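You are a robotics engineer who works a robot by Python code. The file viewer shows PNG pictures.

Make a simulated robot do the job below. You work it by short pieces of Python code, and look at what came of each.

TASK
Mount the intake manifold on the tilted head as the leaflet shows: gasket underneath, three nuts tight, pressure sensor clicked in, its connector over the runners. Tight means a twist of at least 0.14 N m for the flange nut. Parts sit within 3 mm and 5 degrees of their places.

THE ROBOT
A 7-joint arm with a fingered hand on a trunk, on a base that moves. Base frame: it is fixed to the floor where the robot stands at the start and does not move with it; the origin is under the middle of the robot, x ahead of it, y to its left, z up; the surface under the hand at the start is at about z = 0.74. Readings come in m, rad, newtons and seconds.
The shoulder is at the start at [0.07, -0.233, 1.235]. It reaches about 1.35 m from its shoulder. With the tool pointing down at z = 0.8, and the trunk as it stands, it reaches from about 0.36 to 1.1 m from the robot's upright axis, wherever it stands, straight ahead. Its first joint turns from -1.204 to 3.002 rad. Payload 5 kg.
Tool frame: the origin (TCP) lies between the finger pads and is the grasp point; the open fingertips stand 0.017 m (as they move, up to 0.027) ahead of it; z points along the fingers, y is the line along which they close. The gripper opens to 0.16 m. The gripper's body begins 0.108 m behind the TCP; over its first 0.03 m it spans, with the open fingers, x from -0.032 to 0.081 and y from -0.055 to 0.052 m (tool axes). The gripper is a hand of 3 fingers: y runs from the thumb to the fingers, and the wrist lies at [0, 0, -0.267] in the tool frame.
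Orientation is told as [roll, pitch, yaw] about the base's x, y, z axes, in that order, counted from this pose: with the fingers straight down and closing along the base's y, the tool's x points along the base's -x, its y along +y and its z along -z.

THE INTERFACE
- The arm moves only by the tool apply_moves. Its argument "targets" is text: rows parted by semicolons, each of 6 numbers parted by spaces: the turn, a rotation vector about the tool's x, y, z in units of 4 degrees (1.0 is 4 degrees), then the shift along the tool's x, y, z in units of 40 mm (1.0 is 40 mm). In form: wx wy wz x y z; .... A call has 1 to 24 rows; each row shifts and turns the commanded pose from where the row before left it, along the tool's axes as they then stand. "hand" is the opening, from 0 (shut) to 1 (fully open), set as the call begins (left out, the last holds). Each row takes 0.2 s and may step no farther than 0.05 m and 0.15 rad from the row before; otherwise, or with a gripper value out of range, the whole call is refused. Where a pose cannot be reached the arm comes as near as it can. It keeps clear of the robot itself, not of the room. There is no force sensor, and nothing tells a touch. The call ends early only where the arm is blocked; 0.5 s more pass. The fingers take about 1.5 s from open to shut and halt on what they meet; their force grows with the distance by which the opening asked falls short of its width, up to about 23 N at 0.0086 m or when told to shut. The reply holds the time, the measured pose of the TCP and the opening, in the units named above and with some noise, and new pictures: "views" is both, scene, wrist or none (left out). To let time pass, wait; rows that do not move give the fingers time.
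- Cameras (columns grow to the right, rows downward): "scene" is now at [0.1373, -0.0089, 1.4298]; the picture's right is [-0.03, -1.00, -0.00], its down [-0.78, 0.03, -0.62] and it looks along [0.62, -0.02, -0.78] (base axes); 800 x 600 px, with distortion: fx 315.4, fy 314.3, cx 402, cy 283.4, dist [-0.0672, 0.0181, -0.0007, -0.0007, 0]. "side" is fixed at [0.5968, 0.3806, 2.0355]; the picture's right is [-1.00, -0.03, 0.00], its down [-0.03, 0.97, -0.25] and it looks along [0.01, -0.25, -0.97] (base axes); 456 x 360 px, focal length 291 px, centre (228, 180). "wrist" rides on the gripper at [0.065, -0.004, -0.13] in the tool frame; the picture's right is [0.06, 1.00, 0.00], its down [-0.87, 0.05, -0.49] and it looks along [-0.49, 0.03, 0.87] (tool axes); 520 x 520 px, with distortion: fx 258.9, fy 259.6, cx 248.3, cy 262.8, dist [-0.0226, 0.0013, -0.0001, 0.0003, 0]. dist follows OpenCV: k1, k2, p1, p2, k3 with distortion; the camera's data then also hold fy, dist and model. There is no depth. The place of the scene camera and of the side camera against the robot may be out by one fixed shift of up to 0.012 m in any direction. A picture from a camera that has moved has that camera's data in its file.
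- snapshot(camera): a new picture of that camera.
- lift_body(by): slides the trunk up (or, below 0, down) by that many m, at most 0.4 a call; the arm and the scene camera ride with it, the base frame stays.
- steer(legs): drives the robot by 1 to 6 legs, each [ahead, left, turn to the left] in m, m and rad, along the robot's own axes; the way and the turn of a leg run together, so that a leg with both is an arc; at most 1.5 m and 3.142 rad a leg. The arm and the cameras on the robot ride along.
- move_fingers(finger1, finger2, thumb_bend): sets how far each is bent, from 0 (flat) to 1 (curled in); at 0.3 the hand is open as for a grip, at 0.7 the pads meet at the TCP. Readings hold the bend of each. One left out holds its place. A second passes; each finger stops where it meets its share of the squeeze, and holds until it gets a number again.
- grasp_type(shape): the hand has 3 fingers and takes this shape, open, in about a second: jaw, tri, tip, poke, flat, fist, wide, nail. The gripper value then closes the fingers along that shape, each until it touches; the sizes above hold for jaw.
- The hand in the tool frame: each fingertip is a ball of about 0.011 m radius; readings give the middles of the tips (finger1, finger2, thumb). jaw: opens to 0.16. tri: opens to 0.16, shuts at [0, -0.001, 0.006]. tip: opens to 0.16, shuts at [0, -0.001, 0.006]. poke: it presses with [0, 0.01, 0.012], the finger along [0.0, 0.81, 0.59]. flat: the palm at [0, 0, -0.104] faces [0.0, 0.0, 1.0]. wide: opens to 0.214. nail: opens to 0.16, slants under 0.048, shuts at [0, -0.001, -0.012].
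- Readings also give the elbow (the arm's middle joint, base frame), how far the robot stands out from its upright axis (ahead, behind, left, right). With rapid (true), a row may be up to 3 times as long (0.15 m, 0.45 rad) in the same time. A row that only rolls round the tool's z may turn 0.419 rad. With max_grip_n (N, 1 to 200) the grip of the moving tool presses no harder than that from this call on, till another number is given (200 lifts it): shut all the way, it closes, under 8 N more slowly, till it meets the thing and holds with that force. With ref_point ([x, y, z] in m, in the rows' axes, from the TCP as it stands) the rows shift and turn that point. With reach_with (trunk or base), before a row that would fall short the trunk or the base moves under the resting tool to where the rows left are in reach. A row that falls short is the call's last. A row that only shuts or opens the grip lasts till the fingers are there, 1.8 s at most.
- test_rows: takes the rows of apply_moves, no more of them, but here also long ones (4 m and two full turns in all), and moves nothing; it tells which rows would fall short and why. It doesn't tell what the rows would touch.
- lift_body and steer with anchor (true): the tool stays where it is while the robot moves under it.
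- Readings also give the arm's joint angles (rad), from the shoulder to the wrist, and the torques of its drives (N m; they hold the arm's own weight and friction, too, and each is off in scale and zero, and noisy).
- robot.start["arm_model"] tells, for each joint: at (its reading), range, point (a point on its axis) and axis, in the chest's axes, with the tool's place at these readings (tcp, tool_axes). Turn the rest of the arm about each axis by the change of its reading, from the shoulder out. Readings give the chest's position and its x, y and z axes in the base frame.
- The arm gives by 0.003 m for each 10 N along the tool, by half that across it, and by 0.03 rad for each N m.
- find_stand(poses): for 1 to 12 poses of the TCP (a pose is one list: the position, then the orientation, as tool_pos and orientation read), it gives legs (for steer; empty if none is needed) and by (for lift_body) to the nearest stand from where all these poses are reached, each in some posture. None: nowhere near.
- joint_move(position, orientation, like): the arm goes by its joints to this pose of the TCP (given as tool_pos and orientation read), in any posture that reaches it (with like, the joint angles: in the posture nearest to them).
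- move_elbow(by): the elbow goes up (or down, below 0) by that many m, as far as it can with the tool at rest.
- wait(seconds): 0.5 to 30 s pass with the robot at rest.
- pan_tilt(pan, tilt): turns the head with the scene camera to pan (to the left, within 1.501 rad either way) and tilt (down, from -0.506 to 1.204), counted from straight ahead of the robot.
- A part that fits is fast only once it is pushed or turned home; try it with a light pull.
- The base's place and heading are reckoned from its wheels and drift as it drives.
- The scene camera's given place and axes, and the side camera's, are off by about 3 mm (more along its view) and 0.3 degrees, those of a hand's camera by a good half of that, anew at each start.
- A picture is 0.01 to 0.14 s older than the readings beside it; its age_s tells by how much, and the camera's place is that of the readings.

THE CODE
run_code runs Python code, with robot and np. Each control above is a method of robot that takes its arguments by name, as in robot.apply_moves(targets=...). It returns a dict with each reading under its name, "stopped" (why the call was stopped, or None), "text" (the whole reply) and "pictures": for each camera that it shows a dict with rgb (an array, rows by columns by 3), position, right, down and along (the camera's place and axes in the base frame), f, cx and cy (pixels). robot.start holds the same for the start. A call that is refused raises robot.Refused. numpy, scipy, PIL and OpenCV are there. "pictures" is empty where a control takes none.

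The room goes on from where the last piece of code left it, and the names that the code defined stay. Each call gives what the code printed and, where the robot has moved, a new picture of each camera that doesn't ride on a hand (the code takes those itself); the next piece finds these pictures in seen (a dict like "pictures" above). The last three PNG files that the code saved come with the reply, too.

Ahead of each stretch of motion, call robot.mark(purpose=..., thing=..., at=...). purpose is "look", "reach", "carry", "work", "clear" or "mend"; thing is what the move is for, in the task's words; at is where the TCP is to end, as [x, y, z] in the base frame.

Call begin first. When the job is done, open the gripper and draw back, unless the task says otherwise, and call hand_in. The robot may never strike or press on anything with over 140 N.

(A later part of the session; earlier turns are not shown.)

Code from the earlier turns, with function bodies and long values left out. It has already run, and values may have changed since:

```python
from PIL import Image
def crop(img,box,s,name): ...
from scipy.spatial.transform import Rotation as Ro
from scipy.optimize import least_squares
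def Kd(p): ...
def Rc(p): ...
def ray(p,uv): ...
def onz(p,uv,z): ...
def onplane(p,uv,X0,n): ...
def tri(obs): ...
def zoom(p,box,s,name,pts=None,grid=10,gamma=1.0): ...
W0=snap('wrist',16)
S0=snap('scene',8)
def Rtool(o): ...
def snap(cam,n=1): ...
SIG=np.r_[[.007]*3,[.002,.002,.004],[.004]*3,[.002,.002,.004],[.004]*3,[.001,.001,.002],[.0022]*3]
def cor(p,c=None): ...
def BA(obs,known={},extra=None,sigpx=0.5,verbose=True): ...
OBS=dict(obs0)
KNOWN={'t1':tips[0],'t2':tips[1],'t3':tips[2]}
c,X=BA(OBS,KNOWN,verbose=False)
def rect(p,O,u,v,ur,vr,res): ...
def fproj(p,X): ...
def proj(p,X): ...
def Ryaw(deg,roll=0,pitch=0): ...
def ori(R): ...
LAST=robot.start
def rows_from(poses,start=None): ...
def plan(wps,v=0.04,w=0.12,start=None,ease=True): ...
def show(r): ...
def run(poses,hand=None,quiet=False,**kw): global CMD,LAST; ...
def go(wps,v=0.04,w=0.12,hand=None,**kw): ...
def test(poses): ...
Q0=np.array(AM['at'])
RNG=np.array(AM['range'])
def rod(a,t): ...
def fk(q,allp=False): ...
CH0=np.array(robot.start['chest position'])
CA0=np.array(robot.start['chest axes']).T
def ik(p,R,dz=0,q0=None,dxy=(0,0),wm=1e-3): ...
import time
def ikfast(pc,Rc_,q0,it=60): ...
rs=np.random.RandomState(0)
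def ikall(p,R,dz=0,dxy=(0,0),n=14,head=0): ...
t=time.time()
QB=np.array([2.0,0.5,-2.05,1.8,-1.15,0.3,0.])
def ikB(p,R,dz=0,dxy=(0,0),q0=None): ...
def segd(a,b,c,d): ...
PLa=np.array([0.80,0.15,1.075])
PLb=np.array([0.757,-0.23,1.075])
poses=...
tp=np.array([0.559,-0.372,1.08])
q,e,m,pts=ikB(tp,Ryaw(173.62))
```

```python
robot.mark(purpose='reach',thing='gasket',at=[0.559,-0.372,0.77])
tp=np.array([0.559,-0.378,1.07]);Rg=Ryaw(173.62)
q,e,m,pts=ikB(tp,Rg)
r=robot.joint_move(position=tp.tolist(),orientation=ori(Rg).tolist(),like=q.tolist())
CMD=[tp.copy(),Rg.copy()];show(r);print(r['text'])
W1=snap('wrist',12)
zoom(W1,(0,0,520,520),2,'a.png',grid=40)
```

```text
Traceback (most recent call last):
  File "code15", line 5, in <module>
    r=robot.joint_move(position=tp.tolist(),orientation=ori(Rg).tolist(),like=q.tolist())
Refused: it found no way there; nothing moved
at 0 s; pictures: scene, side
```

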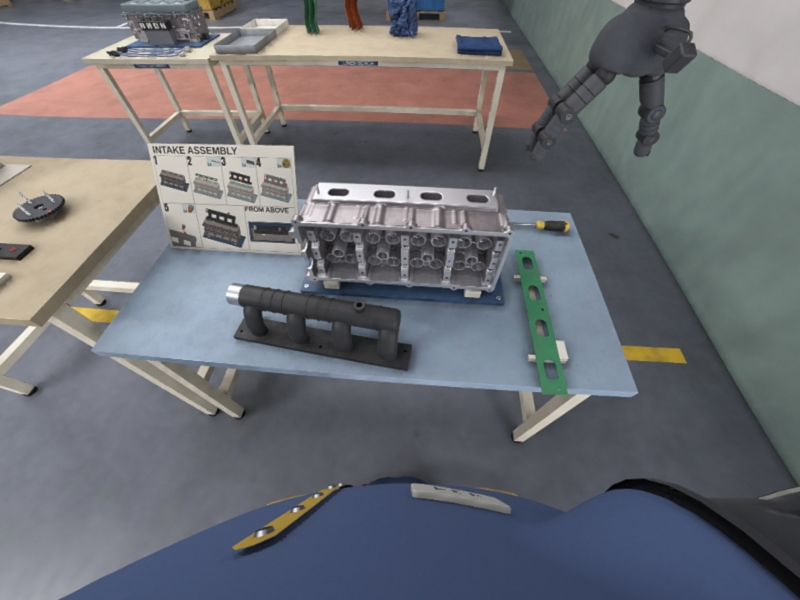

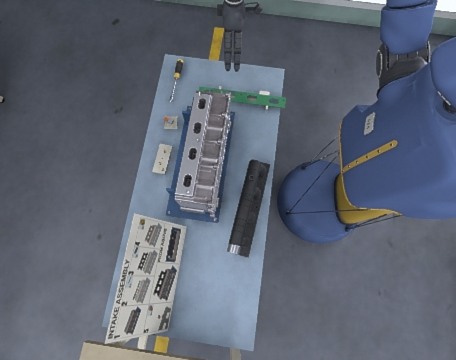

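```python
def pathstat(qa,qb):
    ps=np.array([CA0@fk(qa+(qb-qa)*s)[0]+CH0 for s in np.linspace(0,1,21)])
    a,b=ps[0],ps[-1];t=np.clip((ps-a)@(b-a)/((b-a)@(b-a)),0,1)
    return np.linalg.norm(ps-a-t[:,None]*(b-a),axis=1).max(),min(a[2],b[2])-ps[:,2].min(),ps
for tp in ([0.559,-0.378,1.07],[0.559,-0.42,1.05],[0.559,-0.45,1.0],[0.559,-0.40,0.95],[0.55,-0.45,0.95],[0.55,-0.40,0.9],[0.55,-0.48,1.05]):
    q,e,m,pts=ikB(np.array(tp),Rg)
    d,s,ps=pathstat(Q0,q)
    print(tp,q.round(2),'m %.2f dev %.3f sink %.3f'%(m,d,s),'maxy',ps[ps[:,1].argmax()].round(3))
```

```text
[0.559, -0.378, 1.07] [ 2.55  1.02 -2.34  2.25 -1.37  0.43 -1.94] m 0.10 dev 0.211 sink 0.061 maxy [ 0.554 -0.323  1.022]
[0.559, -0.42, 1.05] [ 2.55  1.09 -2.38  2.23 -1.4   0.38 -2.04] m 0.06 dev 0.200 sink 0.059 maxy [ 0.605 -0.33   1.176]
[0.559, -0.45, 1.0] [ 2.47  1.16 -2.38  2.21 -1.42  0.28 -2.1 ] m 0.05 dev 0.214 sink 0.046 maxy [ 0.605 -0.33   1.176]
[0.559, -0.4, 0.95] [ 2.29  1.11 -2.29  2.26 -1.34  0.2  -1.97] m 0.13 dev 0.241 sink 0.028 maxy [ 0.605 -0.33   1.176]
[0.55, -0.45, 0.95] [ 2.35  1.21 -2.33  2.23 -1.4   0.19 -2.09] m 0.07 dev 0.233 sink 0.030 maxy [ 0.605 -0.33   1.176]
[0.55, -0.4, 0.9] [ 2.16  1.14 -2.25  2.27 -1.32  0.1  -1.97] m 0.14 dev 0.249 sink 0.018 maxy [ 0.605 -0.33   1.176]
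[0.55, -0.48, 1.05] [ 2.66  1.17 -2.49  2.18 -1.47  0.36 -2.18] m 0.00 dev 0.176 sink 0.066 maxy [ 0.605 -0.33   1.176]
at 0 s; pictures: none, as the robot has not moved
```

```python
def cost(q):
    p,R=fk(q);p=CA0@p+CH0;R=CA0@R
    d,s,ps=pathstat(Q0,q)
    m=np.minimum(q-RNG[:,0],RNG[:,1]-q)
    return np.r_[(p-[0.56,-0.40,1.04])*[3,3,1.5],0.3*Ro.from_matrix(R@Rg.T).as_rotvec(),30*max(0,d-0.175),30*max(0,s-0.035),5*np.maximum(0,0.08-m)]
r=least_squares(cost,ikB(np.array([0.559,-0.42,1.05]),Rg)[0]);q=r.x
p,R=fk(q);p=CA0@p+CH0;R=CA0@R;d,s,ps=pathstat(Q0,q)
print(q,p,np.degrees(ori(R)),d,s);print(ps[::2])
```

```text
[ 2.8409  1.1853 -2.4971  2.4453 -1.4041  0.4358 -1.9177] [ 0.4714 -0.4023  1.0783] [ -2.5699   3.321  173.3115] 0.18278274085260385 0.04718664529717809
[[ 0.6051 -0.3302  1.1755]
 [ 0.5555 -0.4589  1.2105]
 [ 0.4964 -0.5377  1.1971]
 [ 0.4572 -0.5623  1.1504]
 [ 0.4475 -0.5397  1.0964]
 [ 0.4584 -0.4858  1.0559]
 [ 0.4742 -0.4217  1.0356]
 [ 0.4841 -0.3687  1.0311]
 [ 0.4862 -0.3435  1.0364]
 [ 0.4828 -0.355   1.0507]
 [ 0.4714 -0.4023  1.0783]]
at 0 s; pictures: none, as the robot has not moved
```

```python
res=[]
for tgt in ([0.56,-0.44,1.04],[0.62,-0.42,1.06],[0.66,-0.46,1.06],[0.6,-0.48,1.02],[0.56,-0.38,1.12]):
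    def cost(q):
        p,R=fk(q);p=CA0@p+CH0;R=CA0@R
        d,s,ps=pathstat(Q0,q)
        m=np.minimum(q-RNG[:,0],RNG[:,1]-q)
        return np.r_[(p-tgt)*[6,6,3],0.25*Ro.from_matrix(R@Rg.T).as_rotvec(),60*max(0,d-0.185),60*max(0,s-0.042),5*np.maximum(0,0.08-m)]
    r=least_squares(cost,ikB(np.array(tgt),Rg)[0],max_nfev=60);q=r.x
    p,R=fk(q);p=CA0@p+CH0;R=CA0@R;d,s,ps=pathstat(Q0,q);res.append((q,p,R))
    print(tgt,q.round(2),p,np.degrees(ori(R)).round(1),'%.3f %.3f'%(d,s),ps[ps[:,2].argmin()])
```

```text
[0.56, -0.44, 1.04] [ 2.81  1.25 -2.5   2.41 -1.42  0.33 -1.98] [ 0.4997 -0.424   1.064 ] [ -3.3   7.4 172.9] 0.188 0.047 [ 0.4964 -0.4048  1.0171]
[0.62, -0.42, 1.06] [ 2.81  1.3  -2.5   2.33 -1.43  0.38 -2.1 ] [ 0.5138 -0.4376  1.0689] [ -7.3   5.5 174. ] 0.189 0.048 [ 0.502  -0.4325  1.0213]
[0.66, -0.46, 1.06] [ 2.75  1.26 -2.51  2.23 -1.41  0.41 -2.22] [ 0.5356 -0.4526  1.0585] [ -8.    2.6 177.1] 0.191 0.051 [ 0.5172 -0.4431  1.0079]
[0.6, -0.48, 1.02] [ 2.75  1.28 -2.49  2.26 -1.44  0.4  -2.2 ] [ 0.5273 -0.4525  1.0592] [ -7.6   3.1 176.7] 0.190 0.049 [ 0.5094 -0.4472  1.0104]
[0.56, -0.38, 1.12] [ 2.87  1.25 -2.49  2.44 -1.4   0.39 -1.94] [ 0.4893 -0.4038  1.0864] [ -5.7   7.9 172.8] 0.188 0.047 [ 0.4932 -0.3882  1.0398]
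at 0 s; pictures: none, as the robot has not moved
```

```python
robot.mark(purpose='reach',thing='gasket',at=[0.559,-0.372,0.77])
for q,p,R in (res[0],res[4],res[1]):
    try:
        r=robot.joint_move(position=p.tolist(),orientation=ori(R).tolist(),like=q.tolist())
        CMD=[p.copy(),Rtool(ori(R))];show(r);print(r['text']);break
    except robot.Refused as e: print(e)
W1=snap('wrist',12)
zoom(W1,(0,0,520,520),2,'a.png',grid=40)
```

```text
t 14.8 pos [0.5005, -0.4235, 1.0644] ori [ -3.27   7.51 173.03] w 0.1601 stopped None
  err mm [0.8 0.5 0.4] deg [-0.08 -0.1   0.12] q [2.728, 1.267, -2.381, 2.424, -1.461, 0.326, -1.957]
  tips [[0.0149, 0.09, 0.006], [-0.0147, 0.0901, 0.0063], [-0.0002, -0.0913, 0.0053]] tq [18.2, -31.19, 15.68, -5.96, 0.57, -0.11, 0.04]
clock: 14.8
tool_pos: [0.5005, -0.4235, 1.0644]
orientation: [-0.057, 0.131, 3.02]
width: 0.1601
shape: jaw
bend: [0.3, 0.3, 0.3]
fingertips: [[0.0149, 0.09, 0.006], [-0.0147, 0.0901, 0.0063], [-0.0002, -0.0913, 0.0053]]
joint angles: [2.728, 1.267, -2.381, 2.424, -1.461, 0.326, -1.957]
joint torques: [18.2, -31.19, 15.68, -5.96, 0.57, -0.11, 0.04]
elbow: [0.1728, -0.7608, 1.4059]
trunk travel left (down, up): [-0.625, 0.315]
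robot x, y, heading: [0.0009, 0.0009, 0.001]
stands out: [0.569, 0.28, 0.28, 0.861]
chest position: [0.0035, -0.0069, 1.2351]
chest axes: [[1.0, 0.0, -0.0022], [0.0, 1.0, 0.0055], [0.0022, -0.0055, 1.0]]
head pan, tilt: [-0.033, 0.899]
at 15 s; pictures: scene, side, a.png
```

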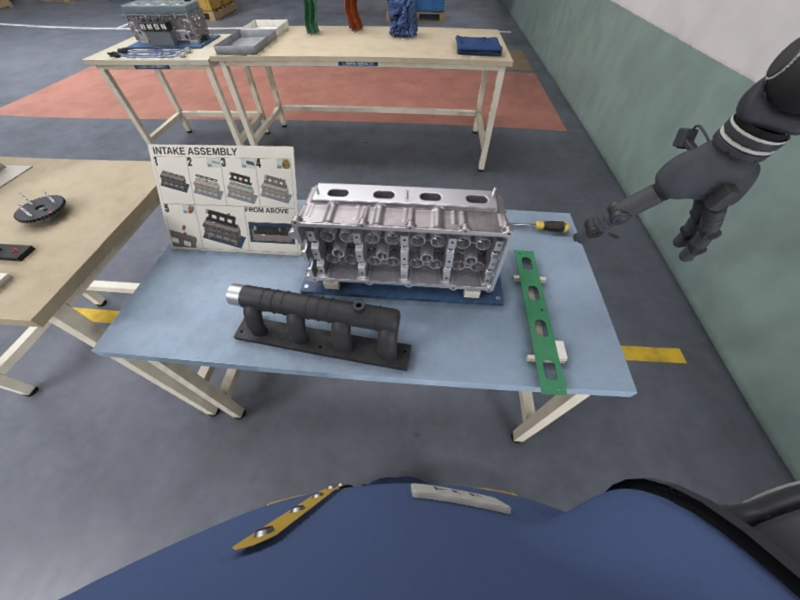

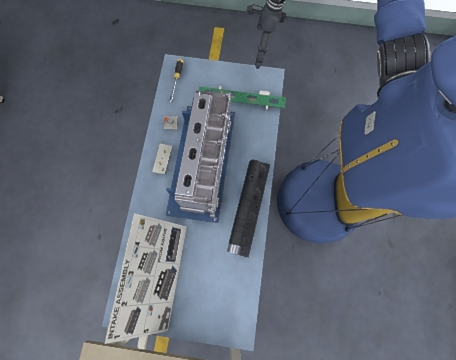

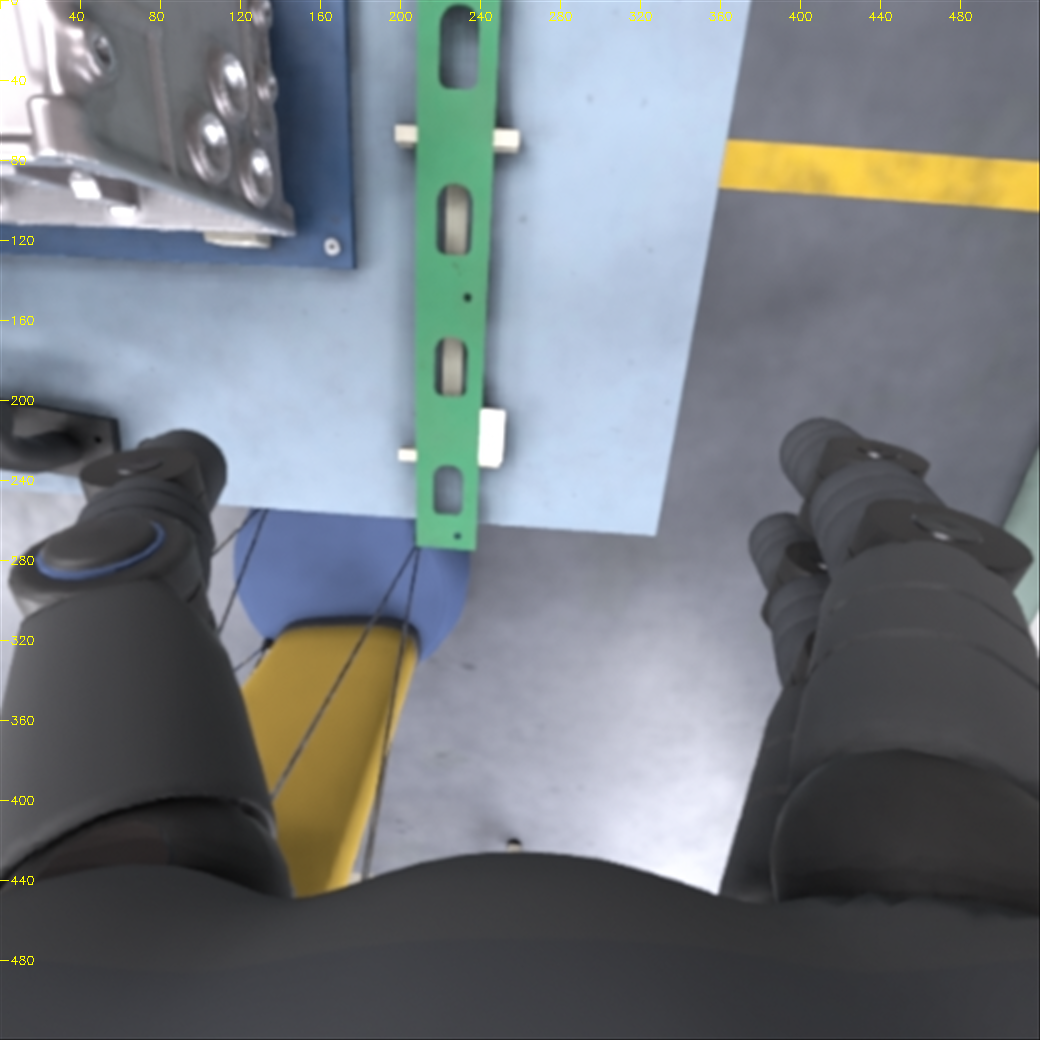

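```python
def blob(p,uv,r=4,dark=True,ch=None):
    g=p['rgb'].astype(float);g=g.mean(2) if ch is None else g[...,ch]
    u,v=uv
    for it in range(4):
        x0,y0=int(round(u)),int(round(v));R=int(np.ceil(r))+2
        Y,Xg=np.mgrid[y0-R:y0+R+1,x0-R:x0+R+1];a=g[y0-R:y0+R+1,x0-R:x0+R+1]
        d=np.hypot(Xg-u,Y-v);ring=(d>r)&(d<r+2)
        A=np.c_[np.ones(ring.sum()),Xg[ring]-u,Y[ring]-v];co=np.linalg.lstsq(A,a[ring],rcond=None)[0]
        w=(co[0]+co[1]*(Xg-u)+co[2]*(Y-v)-a)*(1 if dark else -1)*(d<=r)
        w=np.clip(w-0.25*w.max(),0,None);u,v=(w*Xg).sum()/w.sum(),(w*Y).sum()/w.sum()
    return np.array([u,v])
for k,uv,dk,rr in (('gM',(233.6,148.6),1,4),('gN',(228.7,268),1,3),('mR',(49,219.7),1,3.5),('screwNR',(166,123),0,6)):
    b=blob(W1,uv,rr,dk);print(k,b,proj(cor(W1),X[k]));OBS[k].append((W1,b,.4))
c,X=BA(OBS,KNOWN,verbose=False);CAL=c
print([(k,X[k]) for k in ('gF','gM','gN','gc1','gc2','gc3','gc4')])
ps=plan([([0.545,-0.385,0.95],Rg),([0.559,-0.372,0.83],Rg)])
r=test(ps)
if 'would fall short' not in r: run(ps,hand=0.5)
W2=snap('wrist',12)
zoom(W2,(0,0,520,520),2,'a.png',grid=40)
```

```text
gM [233.5557 148.5394] [229.9186 148.798 ]
gN [228.5437 267.8477] [224.9675 269.454 ]
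mR [ 48.8188 219.731 ] [ 44.8254 220.1048]
screwNR [165.6593 123.4222] [162.2833 123.4478]
[('gF', array([ 0.7617, -0.3844,  0.7591])), ('gM', array([ 0.564 , -0.3887,  0.7575])), ('gN', array([ 0.3592, -0.364 ,  0.7567])), ('gc1', array([ 0.7747, -0.3708,  0.7588])), ('gc2', array([ 0.7694, -0.4265,  0.758 ])), ('gc3', array([ 0.3505, -0.3241,  0.7549])), ('gc4', array([ 0.3449, -0.3786,  0.7586]))]
every row is in reach
fingertips at the last pose, as now bent (base frame): [[0.564, -0.463, 0.824], [0.534, -0.46, 0.824], [0.569, -0.28, 0.825]]
t 16.9 pos [0.5577, -0.3717, 0.8288] ori [  0.06   0.17 173.66] w 0.0762 stopped None
  err mm [-1.3  0.3 -1.2] deg [-0.08 -0.16  0.04] q [2.108, 1.021, -2.379, 2.262, -1.145, -0.005, -1.901]
  tips [[0.0152, 0.0471, 0.0057], [-0.0147, 0.0477, 0.0062], [-0.0001, -0.0509, 0.0041]] tq [33.02, -14.39, 15.9, 0.41, 0.13, 0.08, 0.09]
at 17 s; pictures: scene, side, a.png
```

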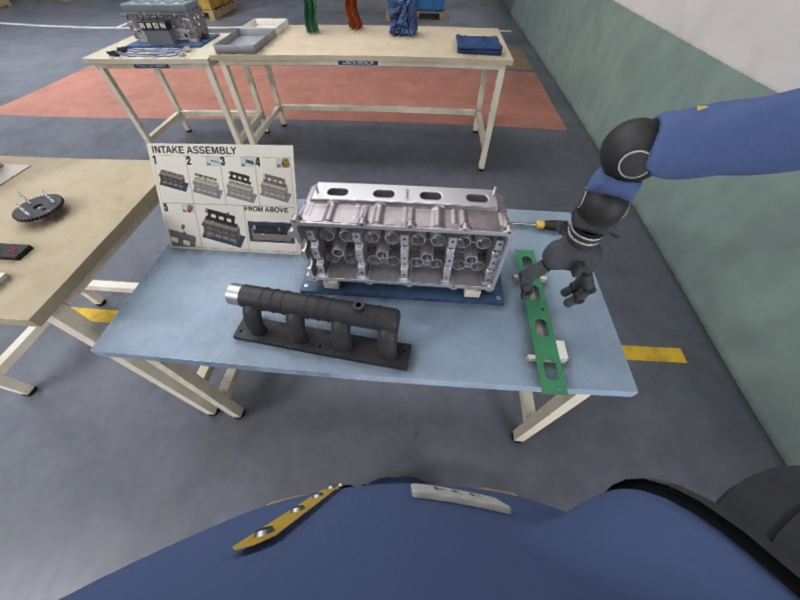

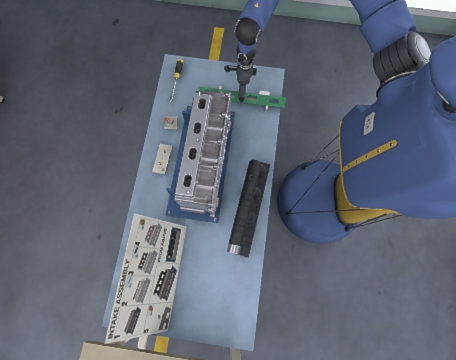

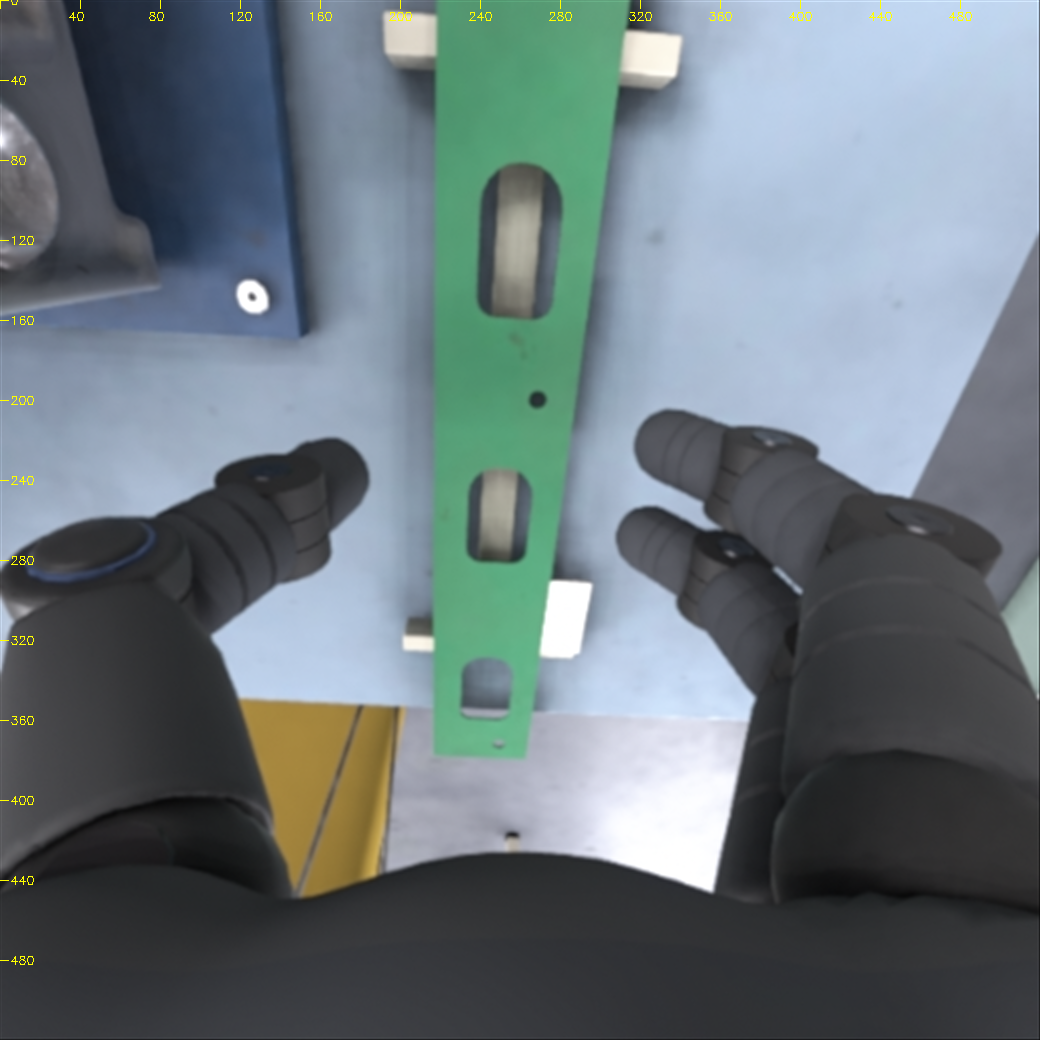

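```python
for k,uv,dk,rr in (('gM',(268.6,199.6),1,7),('gN',(249.3,371.6),0,3.5),('screwNR',(126,148.3),1,2.5)):
    b=blob(W2,uv,rr,dk,ch=0 if k=='gN' else None);print(k,b,proj(cor(W2),X[k]));OBS[k].append((W2,b,.4))
OBS['gc3']+=[(W1,(207.8,273.4)),(W2,(216.8,377.4))]
OBS['gc4']+=[(W1,(237.6,275)),(W2,(262.8,379))]
OBS['plNR']=[(W1,(177.7,134.3)),(W2,(153.8,168.3)),(S0,(503.7,304.9)),(W0,(268,145.5))]
OBS['spot']=[(W1,(261.6,109.3)),(W2,(328,118)),(S0,(550.2,295.5)),(W0,(199.8,155.7))]
SIG[18:21]=.003;SIG[15:17]=.0015
c,X=BA(OBS,KNOWN);CAL=c
zoom(W2,(130,190,390,300),5,'a.png',pts=proj(cor(W2),np.array(LAST['tool_pos'])+np.array(LAST['fingertips'])@Rtool(LAST['orientation']).T))
```

```text
gM [268.5694 199.6335] [269.2372 201.0977]
gN [249.3239 370.7854] [249.6994 372.3975]
screwNR [125.8047 148.2463] [126.4832 149.5586]
cal [ 0.0011 -0.0061 -0.0054  0.0012  0.001   0.0028 -0.0046  0.0036 -0.0021 -0.0005  0.0004 -0.0038 -0.004  -0.0023  0.0001 -0.0001  0.0013 -0.0005
  0.0001 -0.0038 -0.0003] 
sd [0.0028 0.0026 0.0033 0.0019 0.0019 0.003  0.0029 0.0025 0.0021 0.0019 0.0018 0.0035 0.0022 0.0021 0.0027 0.0006 0.001  0.0012 0.0015 0.0015 0.002 ]
P1 [0.7623 0.1113 0.9792] [2.5 1.7 2.6] [ 0.1 -0.1  0.1  0.2]
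P2 [0.7497 0.0043 0.9799] [2.4 1.5 2.6] [ 0. -0.  0.  0.]
P3 [ 0.7379 -0.1026  0.9798] [2.4 1.4 2.6] [ 0. -0.  0.  0.]
P4 [ 0.7252 -0.2075  0.9804] [1.2 0.8 1.8] [ 0.1 -0.   0.1  0.2 -0.   0.1]
sL [0.755  0.1567 1.0053] [2.5 1.8 2.6] [-0.4  0.2 -0.3 -0.7]
sM [ 0.7326 -0.0485  1.0017] [2.4 1.5 2.5] [-0.4  0.2 -0.1 -0.8]
sR [ 0.735  -0.2458  1.0049] [2.4 1.6 2.5] [ 0. -0.  0.  0.]
sRb [ 0.7376 -0.2469  0.9785] [1.3 0.8 2. ] [-0.   0.4  0.  -0.5  0.1  0.2]
gF [ 0.7623 -0.3844  0.7572] [2.2 1.3 3.9] [0. 0. 0. 0.]
gM [ 0.564  -0.3888  0.7551] [0.4 0.4 1.8] [ 0.   0.1 -0.2  0.1 -0.2  0.  -0.1 -0.   0.   0. ]
gN [ 0.3583 -0.3639  0.7539] [0.9 0.7 1.4] [-0.2  0.1 -0.2  0.2  0.1 -0.1  0.1  0.1]
gc1 [ 0.7754 -0.3707  0.7569] [2.3 1.2 3.9] [0. 0. 0. 0.]
gc2 [ 0.7701 -0.4267  0.756 ] [1.9 1.4 3.6] [-0.1  0.   0.2  0.  -0.1  0.1]
gc3 [ 0.3489 -0.3234  0.7545] [0.9 0.8 1.5] [ 0.1  0.1  0.2 -0.   0.2 -0.3 -0.2  0.1]
gc4 [ 0.3439 -0.3797  0.755 ] [1.  0.7 1.5] [ 0.3  0.1 -0.   0.3 -0.2 -0.2  0.1  0.1]
mL [0.5307 0.3664 0.7496] [2.4 2.6 4.2] [ 0.  -0.   0.1  0.1]
mM [0.4833 0.165  0.7494] [2.2 1.8 4.3] [ 0.  -0.   0.   0.1]
mR [ 0.4651 -0.0337  0.7508] [0.9 1.3 2.1] [-0.   0.1 -0.2 -0.2 -0.1 -0.1]
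boss [0.5146 0.0613 0.8743] [2.2 1.5 3.5] [ 0.2 -0.1  0.2  0.4]
screwNR [ 0.6071 -0.2837  0.7526] [0.5 0.6 1.9] [-0.1 -0.1  0.1  0.1 -0.2 -0.1  0.1  0.1]
screwNL [0.6646 0.2245 0.7525] [1.9 2.5 2.8] [0.  0.1 0.  0. ]
screwFR [ 0.8113 -0.3069  0.7522] [2.3 1.2 4.8] [ 0.2  0.2 -0.1  0.1]
tabFR [ 0.9603 -0.6205  0.7389] [3.7 3.1 4.9] [-0.2 -0.2 -0.3 -0.4  0.  -0.4]
conn [ 0.9181 -0.2426  0.7631] [2.7 1.4 4.1] [ 0.2  0.1 -0.1  0.1]
sens [ 0.8958 -0.2322  0.7657] [2.6 1.4 4. ] [ 0.1  0.  -0.   0. ]
nutB [ 0.9296 -0.0237  0.7542] [2.4 1.9 3.4] [-0.1 -0.   0.  -0. ]
fFL [0.8043 0.1628 0.9789] [2.6 1.9 2.7] [ 0.3 -0.2  0.2  0.5]
fNL [0.74   0.1682 0.9785] [2.4 1.8 2.6] [ 0.1 -0.1  0.1  0.2]
fFR [ 0.756  -0.2541  0.981 ] [1.7 0.9 2.5] [ 0.7  0.1 -0.7 -0.2  0.2 -0.2]
fNR [ 0.6929 -0.248   0.9807] [1.5 0.9 2.9] [0.3 0.7 1.1 0.1 0.  0.2]
plNR [ 0.5907 -0.298   0.7431] [0.5 0.6 2. ] [ 0.  -0.4  0.2 -0.2  0.   0.4  0.1 -0.2]
spot [ 0.6192 -0.4356  0.7366] [0.5 0.6 2.3] [-0.   0.  -0.2  0.2 -0.  -0.1 -0.1  0.1]
t1 [-0.3 -1.  -0.4 -0.3]
t2 [-0.2  0.1]
t3 [-0.5 -1. ]
at 17 s; pictures: a.png
```

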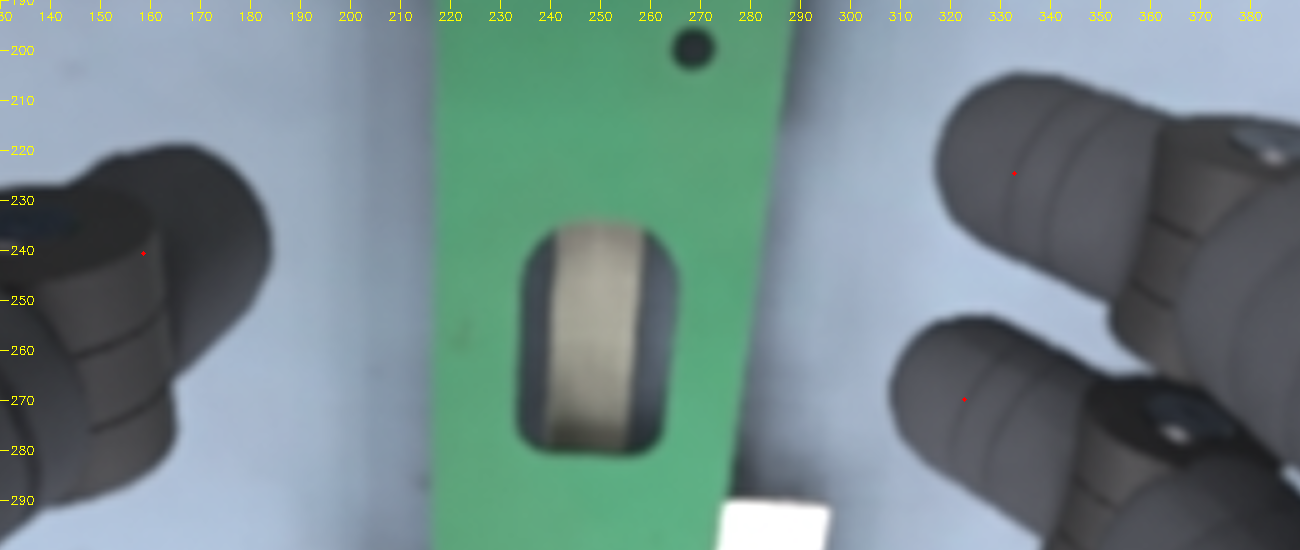

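```python
def camrel(p,r):
    R=Rtool(r['orientation']);return R.T@(p['position']-r['tool_pos']),Rc(p)@R
print(camrel(W0,robot.start));print(camrel(W2,LAST));print(W2['position'].tolist(),W2['right'].tolist())
Rg=Ryaw(173.7)
go([([0.5608,-0.3762,0.7603],Rg)],v=0.025)
r=run([(CMD[0],CMD[1])],hand=0.0,max_grip_n=14)
W3=snap('wrist',12)
zoom(W3,(0,0,520,520),2,'a.png',grid=40)
print(camrel(W3,LAST))
```

```text
(array([ 0.0645, -0.0043, -0.1295]), array([[ 0.0634,  0.998 , -0.0014],
       [-0.869 ,  0.0545, -0.4919],
       [-0.4908,  0.0325,  0.8707]]))
(array([ 0.0658, -0.003 , -0.1298]), array([[ 0.0637,  0.998 , -0.0009],
       [-0.8683,  0.055 , -0.4929],
       [-0.4919,  0.0322,  0.8701]]))
[0.6231, -0.3758, 0.9588] [-0.0468, -0.9989, 0.0021]
t 18.3 pos [0.5584, -0.3763, 0.7612] ori [ -0.06   0.06 173.66] w 0.0794 stopped None
  err mm [-2.4 -0.1  0.9] deg [ 0.05 -0.06 -0.04] q [1.836, 1.068, -2.197, 2.201, -1.18, -0.127, -1.963]
  tips [[0.0162, 0.0497, 0.0063], [-0.0153, 0.0502, 0.0056], [0.0006, -0.0518, 0.0047]] tq [34.02, -7.42, 16.5, 2.49, 0.14, 0.26, 0.1]
t 20.2 pos [0.5585, -0.3762, 0.7612] ori [ -0.06   0.06 173.66] w 0.0343 stopped None
  err mm [-2.3  0.   0.9] deg [ 0.05 -0.06 -0.04] q [1.838, 1.068, -2.197, 2.201, -1.18, -0.127, -1.963]
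  tips [[0.0147, 0.0245, 0.004], [-0.0145, 0.0232, 0.0041], [0.0003, -0.0219, 0.0017]] tq [34.0, -6.89, 16.04, 2.86, 0.09, 0.18, 0.03]
(array([ 0.0667, -0.0036, -0.1298]), array([[ 0.0631,  0.998 , -0.0021],
       [-0.8682,  0.0538, -0.4932],
       [-0.4921,  0.0329,  0.8699]]))
at 20 s; pictures: scene, side, a.png
```

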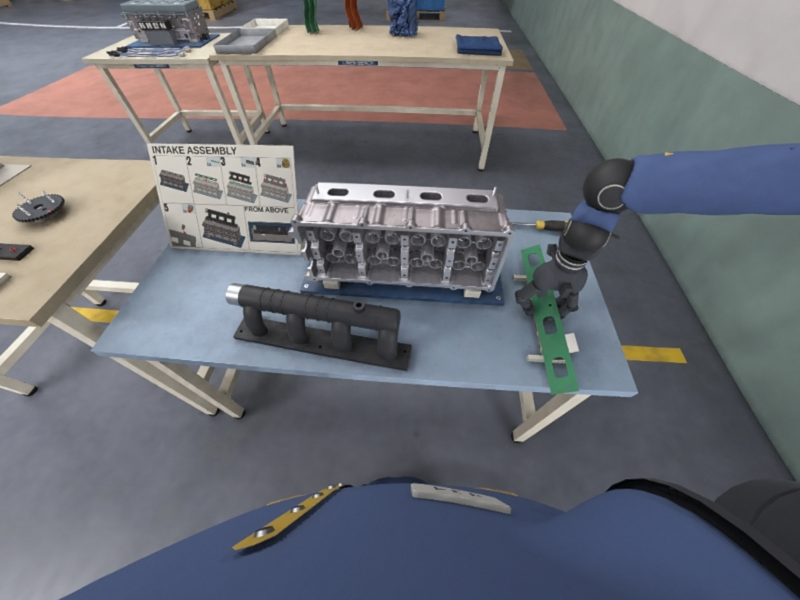

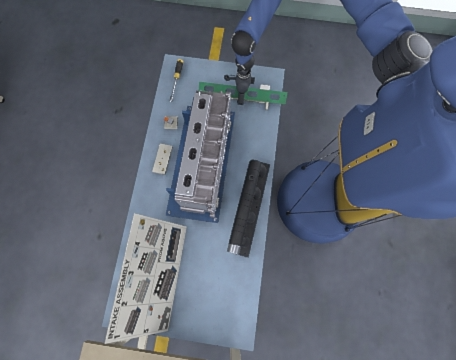

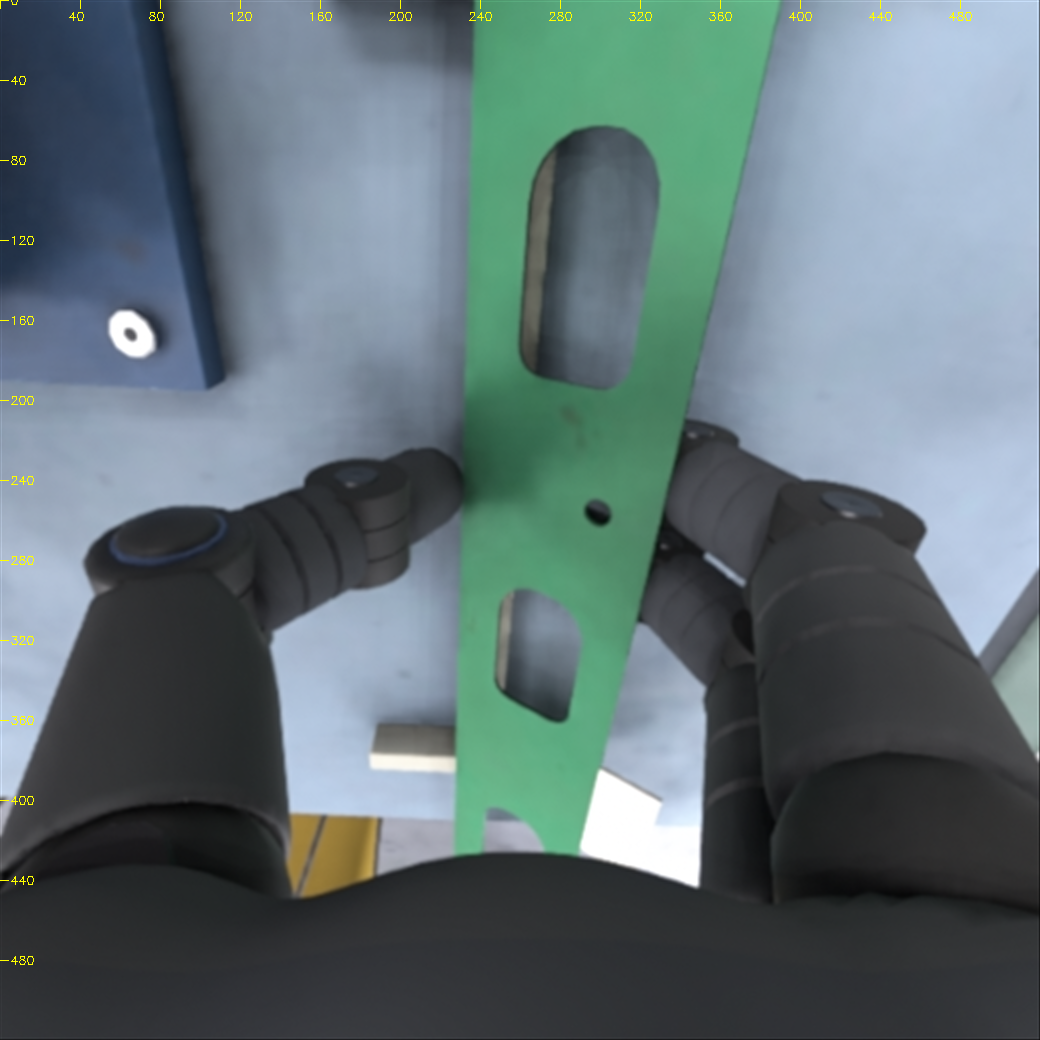

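```python
b=blob(W3,(65.3,167),4,1);print(b,proj(cor(W3),X['screwNR']));OBS['screwNR'].append((W3,b,.4))
OBS['plNR'].append((W3,(112,190.3)))
print(proj(cor(W3),X['plNR']),proj(cor(W3),X['spot']))
c,X=BA(OBS,KNOWN,verbose=False);CAL=c;print(c)
for k in ('gM','gN','gF','screwNR','plNR','spot'):print(k,X[k])
S3=snap('scene',4)
zoom(S3,(495,230,605,405),6,'a.png',gamma=.7)
zoom(W3,(140,180,400,440),4,'b.png',gamma=.7,grid=20)
```

```text
[ 65.0755 166.9975] [ 65.2304 166.1549]
[110.0892 191.6442] [353.9903 122.0041]
[ 0.0009 -0.0059 -0.0049  0.0012  0.0011  0.0028 -0.0049  0.0033 -0.0019 -0.0005  0.0005 -0.0043 -0.0042 -0.0024  0.0001 -0.0003  0.0011 -0.0007
 -0.0004 -0.0034 -0.    ]
gM [ 0.564  -0.3887  0.7547]
gN [ 0.3582 -0.3638  0.7538]
gF [ 0.7626 -0.3844  0.7567]
screwNR [ 0.6071 -0.2837  0.7531]
plNR [ 0.591  -0.2977  0.7408]
spot [ 0.6194 -0.4357  0.7361]
at 20 s; pictures: a.png, b.png
```

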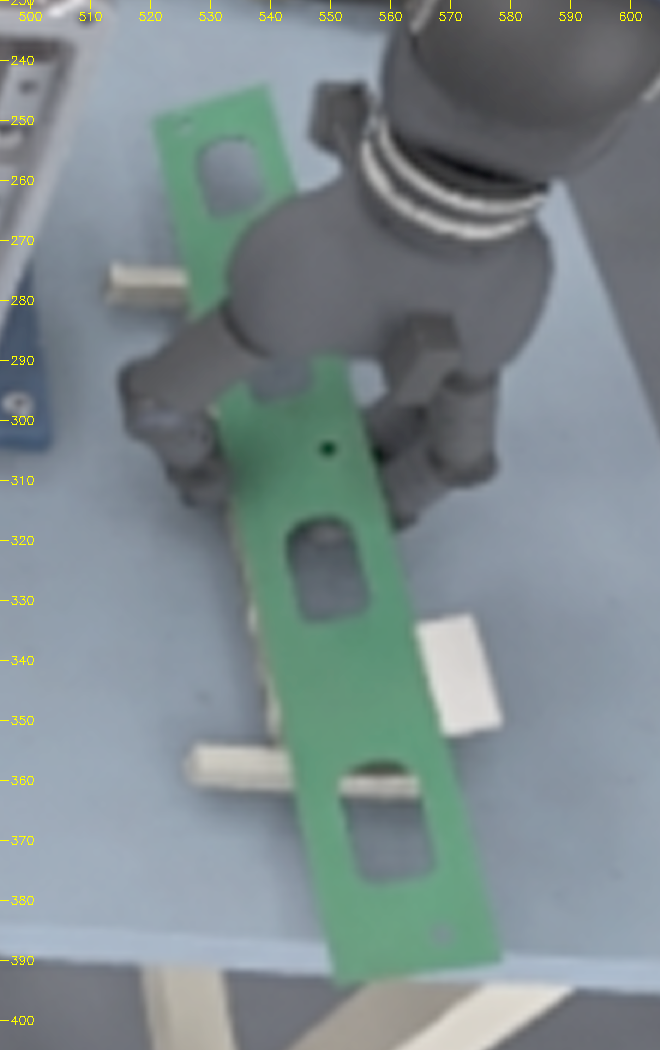

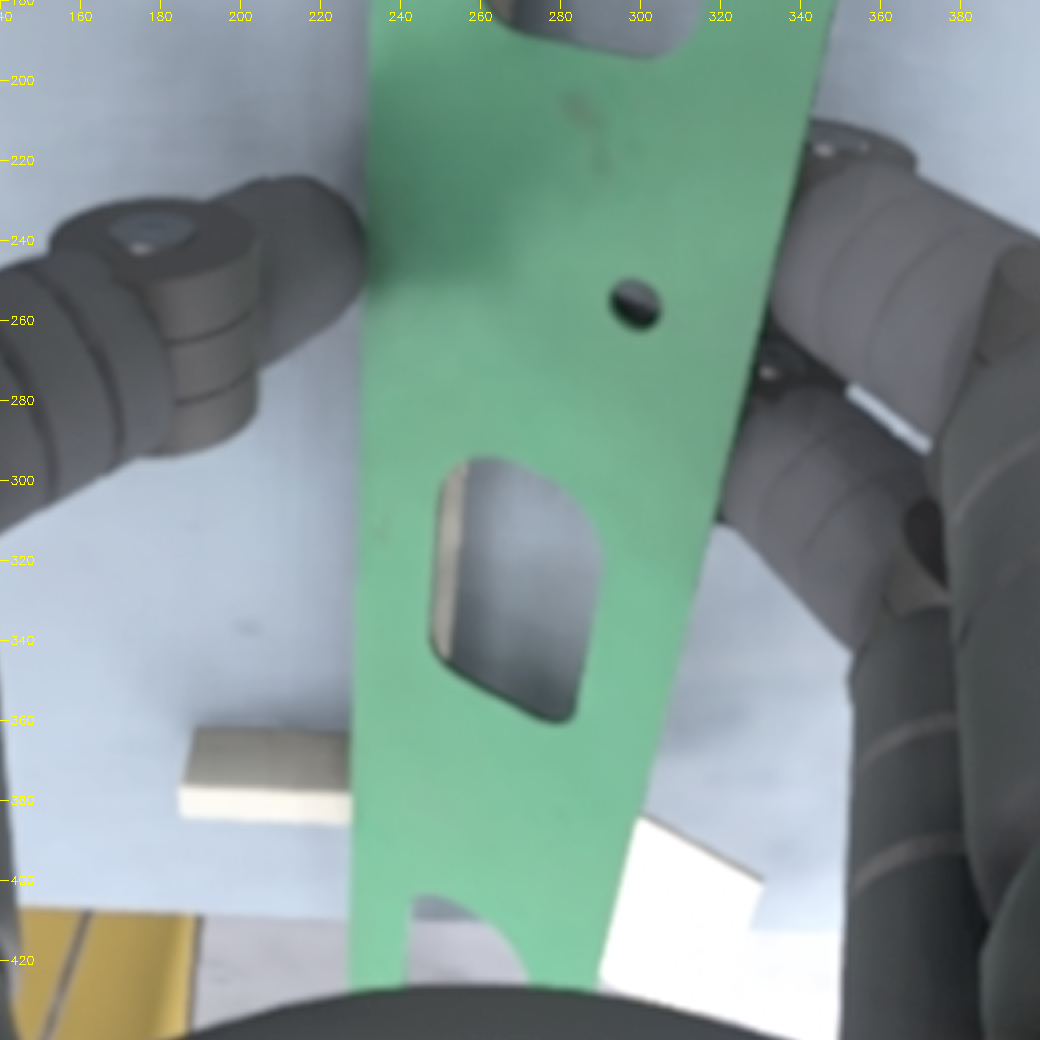

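```python
ga=np.radians(-6.3);gu=np.array([np.cos(ga),np.sin(ga),0]);gv=np.array([np.sin(ga),-np.cos(ga),0])
GO=np.array([0.564,-0.3887,0.7547])-0.013*gv   # origin: centre line at the middle hole
ims=[rect(cor(p),GO,gu,gv,(-.24,.22),(-.06,.06),.00033) for p in (W2,W1,W0)]
Image.fromarray(np.vstack(ims)).save('a.png')
def greenmask(p):
    a=p['rgb'].astype(float);return (a[...,1]-(a[...,0]+a[...,2])/2)/(a.mean(2)+10)
from skimage import measure
```

```text
Traceback (most recent call last):
  File "code24", line 8, in <module>
    from skimage import measure
ModuleNotFoundError: No module named 'skimage'
at 20 s; pictures: a.png
```

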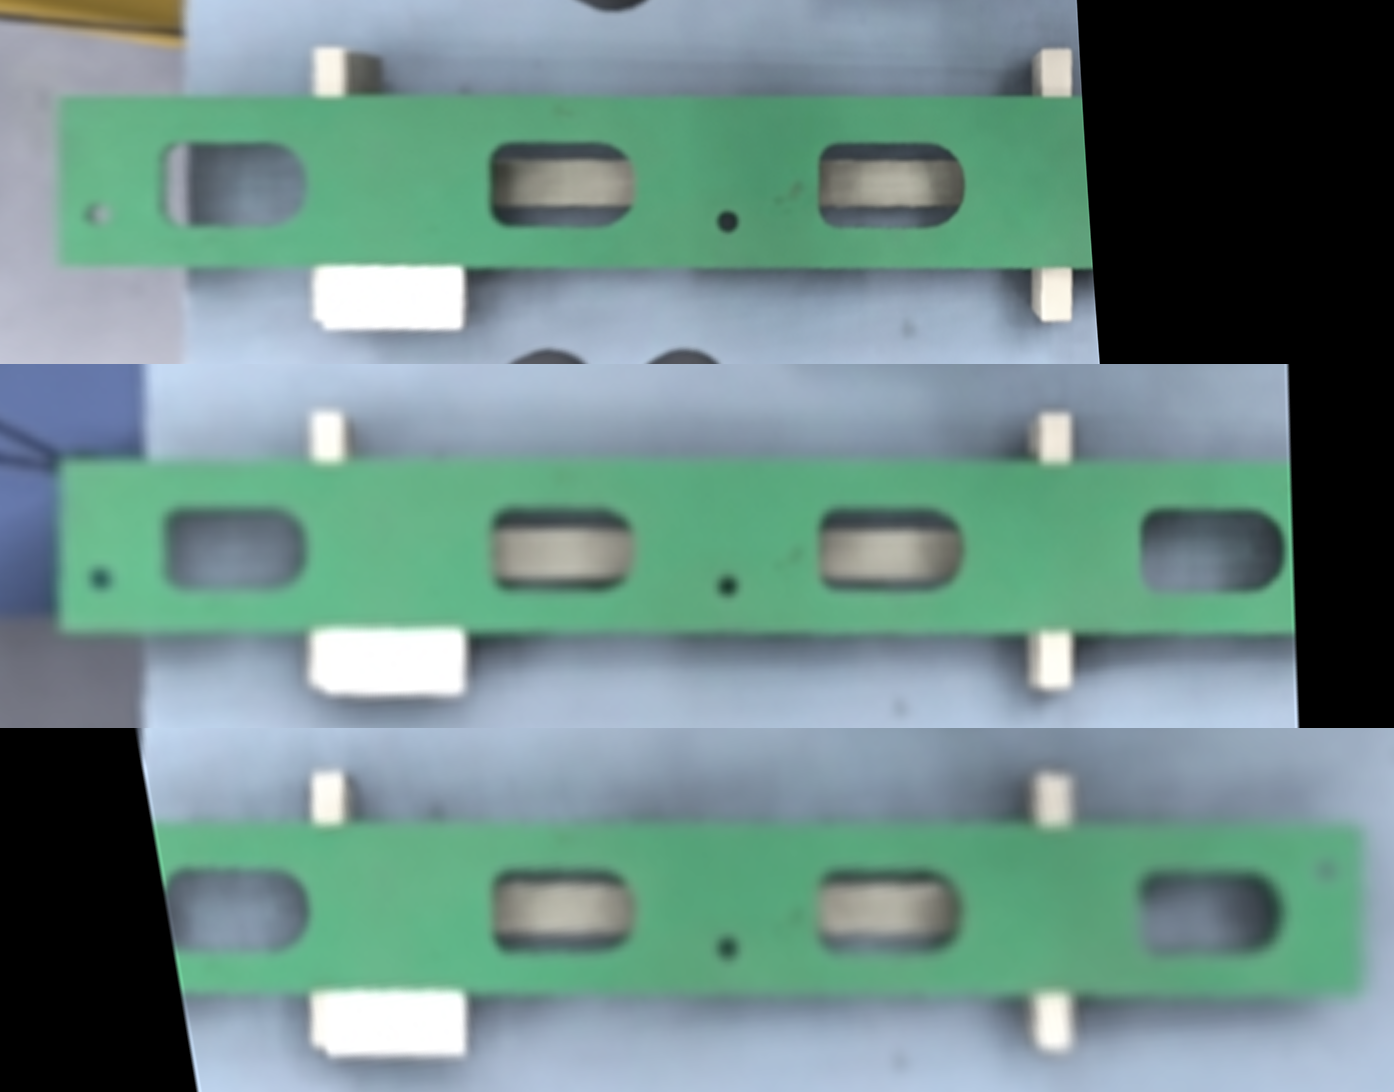

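```python
from scipy.ndimage import map_coordinates, gaussian_filter
def rrect(x0,x1,y0,y1,r0,r1,step=.003):
    P=[];N=[]
    for y,n in((y0,-1),(y1,1)):
        for x in np.arange(x0+r0,x1-r1,step):P.append((x,y));N.append((0,n))
    for cx,cy,r,a0 in((x0+r0,y0+r0,r0,180),(x0+r0,y1-r0,r0,90),(x1-r1,y0+r1,r1,270),(x1-r1,y1-r1,r1,0)):
        if r>0:
            for a in np.radians(np.arange(a0+5,a0+90,20)):P.append((cx+r*np.cos(a),cy+r*np.sin(a)));N.append((np.cos(a),np.sin(a)))
    for x,n,r in((x0,-1,r0),(x1,1,r1)):
        for y in np.arange(y0+r+.001,y1-r,step):P.append((x,y));N.append((n,0))
    return np.array(P),np.array(N,float)
GP,GN=rrect(-.2208,.2101,-.0281,.0281,0,0)
k=~((GP[:,1]>.02)&(GP[:,0]>-.14)&(GP[:,0]<-.083));GP,GN=GP[k],GN[k]
for a,b in((-.1862,-.139),(-.078,-.0308),(.0305,.078),(.1367,.184)):
    P,N=rrect(a,b,-.0128,.0149,.007,.0135);GP=np.r_[GP,P];GN=np.r_[GN,-N]
GH={'L':np.array([-.2077,.0106,0]),'M':np.array([0,.013,0]),'R':np.array([.198,-.013,0])}
a=np.radians(np.arange(0,360,30));P=np.c_[np.cos(a),np.sin(a)];GP=np.r_[GP,GH['M'][:2]+.00345*P];GN=np.r_[GN,-P]
GP=np.c_[GP,np.zeros(len(GP))];GN=np.c_[GN,np.zeros(len(GN))]
def edgefit(views,R,t,P,N,fun=greenmask,rng=(8,4,2.5,2,2),thr=0.03,prior=None,ret=False):
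    R=R.copy();t=np.array(t,float);R0,t0=R.copy(),t.copy()
    G=[gaussian_filter(fun(p),0.6) for p in views]
    for rg in rng:
        dat=[]
        for p,g in zip(views,G):
            uv=fproj(p,P@R.T+t);T=np.cross(N,[0,0,1.]);tv=fproj(p,(P+1e-4*T)@R.T+t)-uv;nv=fproj(p,(P+1e-4*N)@R.T+t)-uv
            n=np.c_[tv[:,1],-tv[:,0]];n/=np.linalg.norm(n,axis=1)[:,None];n*=np.sign((n*nv).sum(1))[:,None]
            s=np.arange(-rg-1,rg+1.01,.25);Q=uv[:,None]+s[None,:,None]*n[:,None]
            pr=map_coordinates(g,[Q[...,1],Q[...,0]],order=3,mode='nearest');d=-np.gradient(pr,.25,axis=1)
            i=d[:,4:-4].argmax(1)+4;j=np.arange(len(i));a,b,c=d[j,i-1],d[j,i],d[j,i+1]
            off=s[i]+.25*np.clip(.5*(a-c)/(a-2*b+c-1e-12),-1,1)
            ok=(b>thr)&(i>4)&(i<len(s)-5)&(uv>4).all(1)&(uv[:,0]<g.shape[1]-4)&(uv[:,1]<g.shape[0]-4)
            dat.append((p,P[ok],(uv+off[:,None]*n)[ok],n[ok]))
        def f(x):
            R2=Ro.from_rotvec(x[:3]).as_matrix()@R
            r=[((fproj(p,Pp@R2.T+t+x[3:])-m)*n).sum(1) for p,Pp,m,n in dat]
            if prior is not None: r.append(np.r_[Ro.from_matrix(R2@R0.T).as_rotvec(),t+x[3:]-t0]/prior*.3)
            return np.concatenate(r)
        r=least_squares(f,np.zeros(6),loss='cauchy',f_scale=max(.3,rg/6),x_scale=[.01]*3+[.001]*3)
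        R=Ro.from_rotvec(r.x[:3]).as_matrix()@R;t=t+r.x[3:]
    print('n',[len(d[1]) for d in dat],'med',np.median(np.abs(r.fun)).round(3))
    return R,t
RG0=np.c_[gu,gv,np.cross(gu,gv)]
for p in (W2,W1,W0):
    R,t=edgefit([cor(p)],RG0,GO,GP,GN,rng=(3,2,2));print(t,np.degrees(Ro.from_matrix(R@RG0.T).as_rotvec()))
def pnp(p,Pm,uv,R,t):
    f=lambda x:(fproj(p,np.array(Pm)@(Ro.from_rotvec(x[:3]).as_matrix()@R).T+t+x[3:])-uv).ravel()
    r=least_squares(f,np.zeros(6));return Ro.from_rotvec(r.x[:3]).as_matrix()@R,t+r.x[3:]
R,t=pnp(cor(W3),[(0,.013,0),(.078,.001,0),(.0305,.001,0),(-.0308,.001,0),(-.078,.001,0),(-.087,.0281,0),(-.087,.049,0)],[(299,255.8),(301,63),(287,192),(266,295),(264,353),(299.5,384),(331,400)],Ro.from_rotvec(-.5*gu).as_matrix()@RG0,GO+[0,-.01,.015])
R,t=edgefit([cor(W3)],R,t,GP,GN);print(t,np.degrees(Ro.from_matrix(R@RG0.T).as_rotvec()))
print('edges',t+R@[-.005,-.0281,0],t+R@[-.005,.0281,0])
print('tips',np.array(LAST['tool_pos'])+np.array(LAST['fingertips'])@Rtool(LAST['orientation']).T)
zoom(W3,(140,0,420,440),2.5,'a.png',pts=fproj(cor(W3),GP@R.T+t),grid=40)
```

```text
n [363] med 0.314
[ 0.5657 -0.3759  0.756 ] [ 0.171  -0.42   -0.0898]
n [426] med 0.434
[ 0.5651 -0.3769  0.758 ] [ 5.9473 -0.7727 -0.1641]
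n [417] med 0.226
[ 0.5656 -0.3755  0.753 ] [-0.1331  0.5151 -0.1456]
n [270] med 0.197
[ 0.5635 -0.3909  0.7711] [-31.0189   2.949    0.2583]
edges [ 0.5612 -0.3665  0.7566] [ 0.556  -0.4143  0.7856]
tips [[ 0.5704 -0.4022  0.7572]
 [ 0.5415 -0.3977  0.7571]
 [ 0.5612 -0.3545  0.7595]]
at 20 s; pictures: a.png
```

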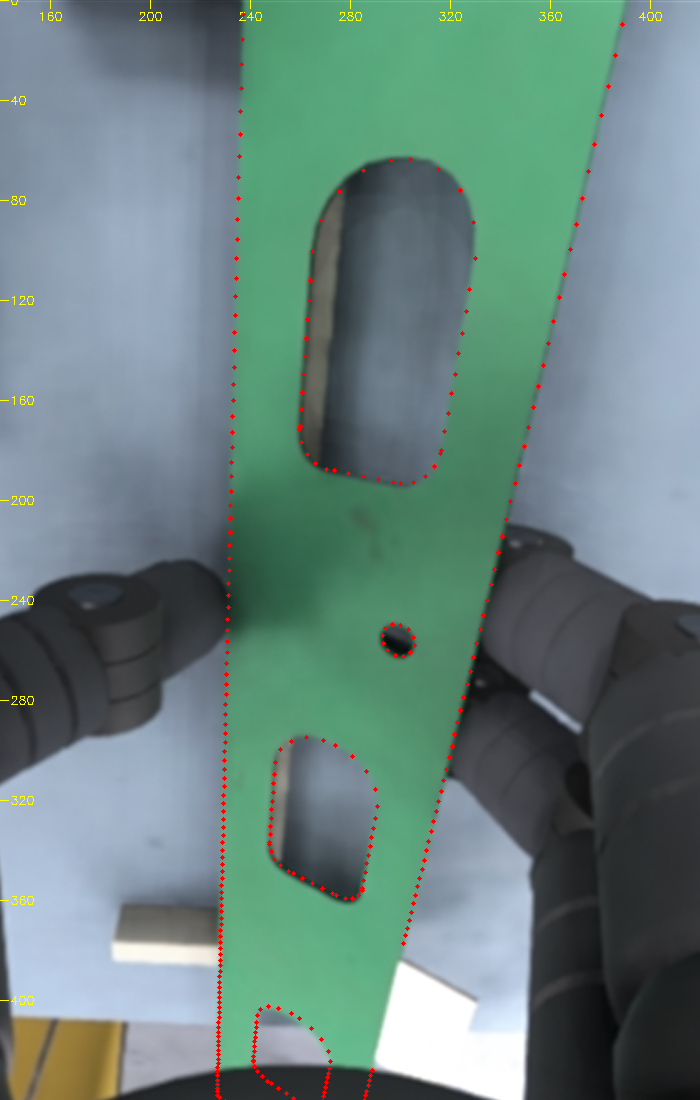

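```python
robot.mark(purpose='mend',thing='gasket',at=[0.559,-0.39,0.76])
r=run([(CMD[0],CMD[1])]*2,hand=0.42,max_grip_n=5,quiet=True)
r=run(plan([(CMD[0]+[-0.001,-0.012,0],Rg)],v=0.006),hand=0.54)
W4=snap('wrist',8)
zoom(W4,(0,0,520,520),2,'a.png',grid=40)
```

```text
t 22.5 pos [0.5592, -0.3887, 0.7602] ori [ -0.06   0.06 173.66] w 0.0861 stopped None
  err mm [-0.6 -0.5 -0.1] deg [ 0.05 -0.06 -0.04] q [1.84, 1.093, -2.199, 2.194, -1.185, -0.126, -1.993]
  tips [[0.0152, 0.0539, 0.0058], [-0.0152, 0.0529, 0.006], [-0.0011, -0.0551, 0.0049]] tq [32.18, -7.77, 16.35, 2.52, 0.1, 0.11, 0.03]
at 23 s; pictures: scene, side, a.png
```

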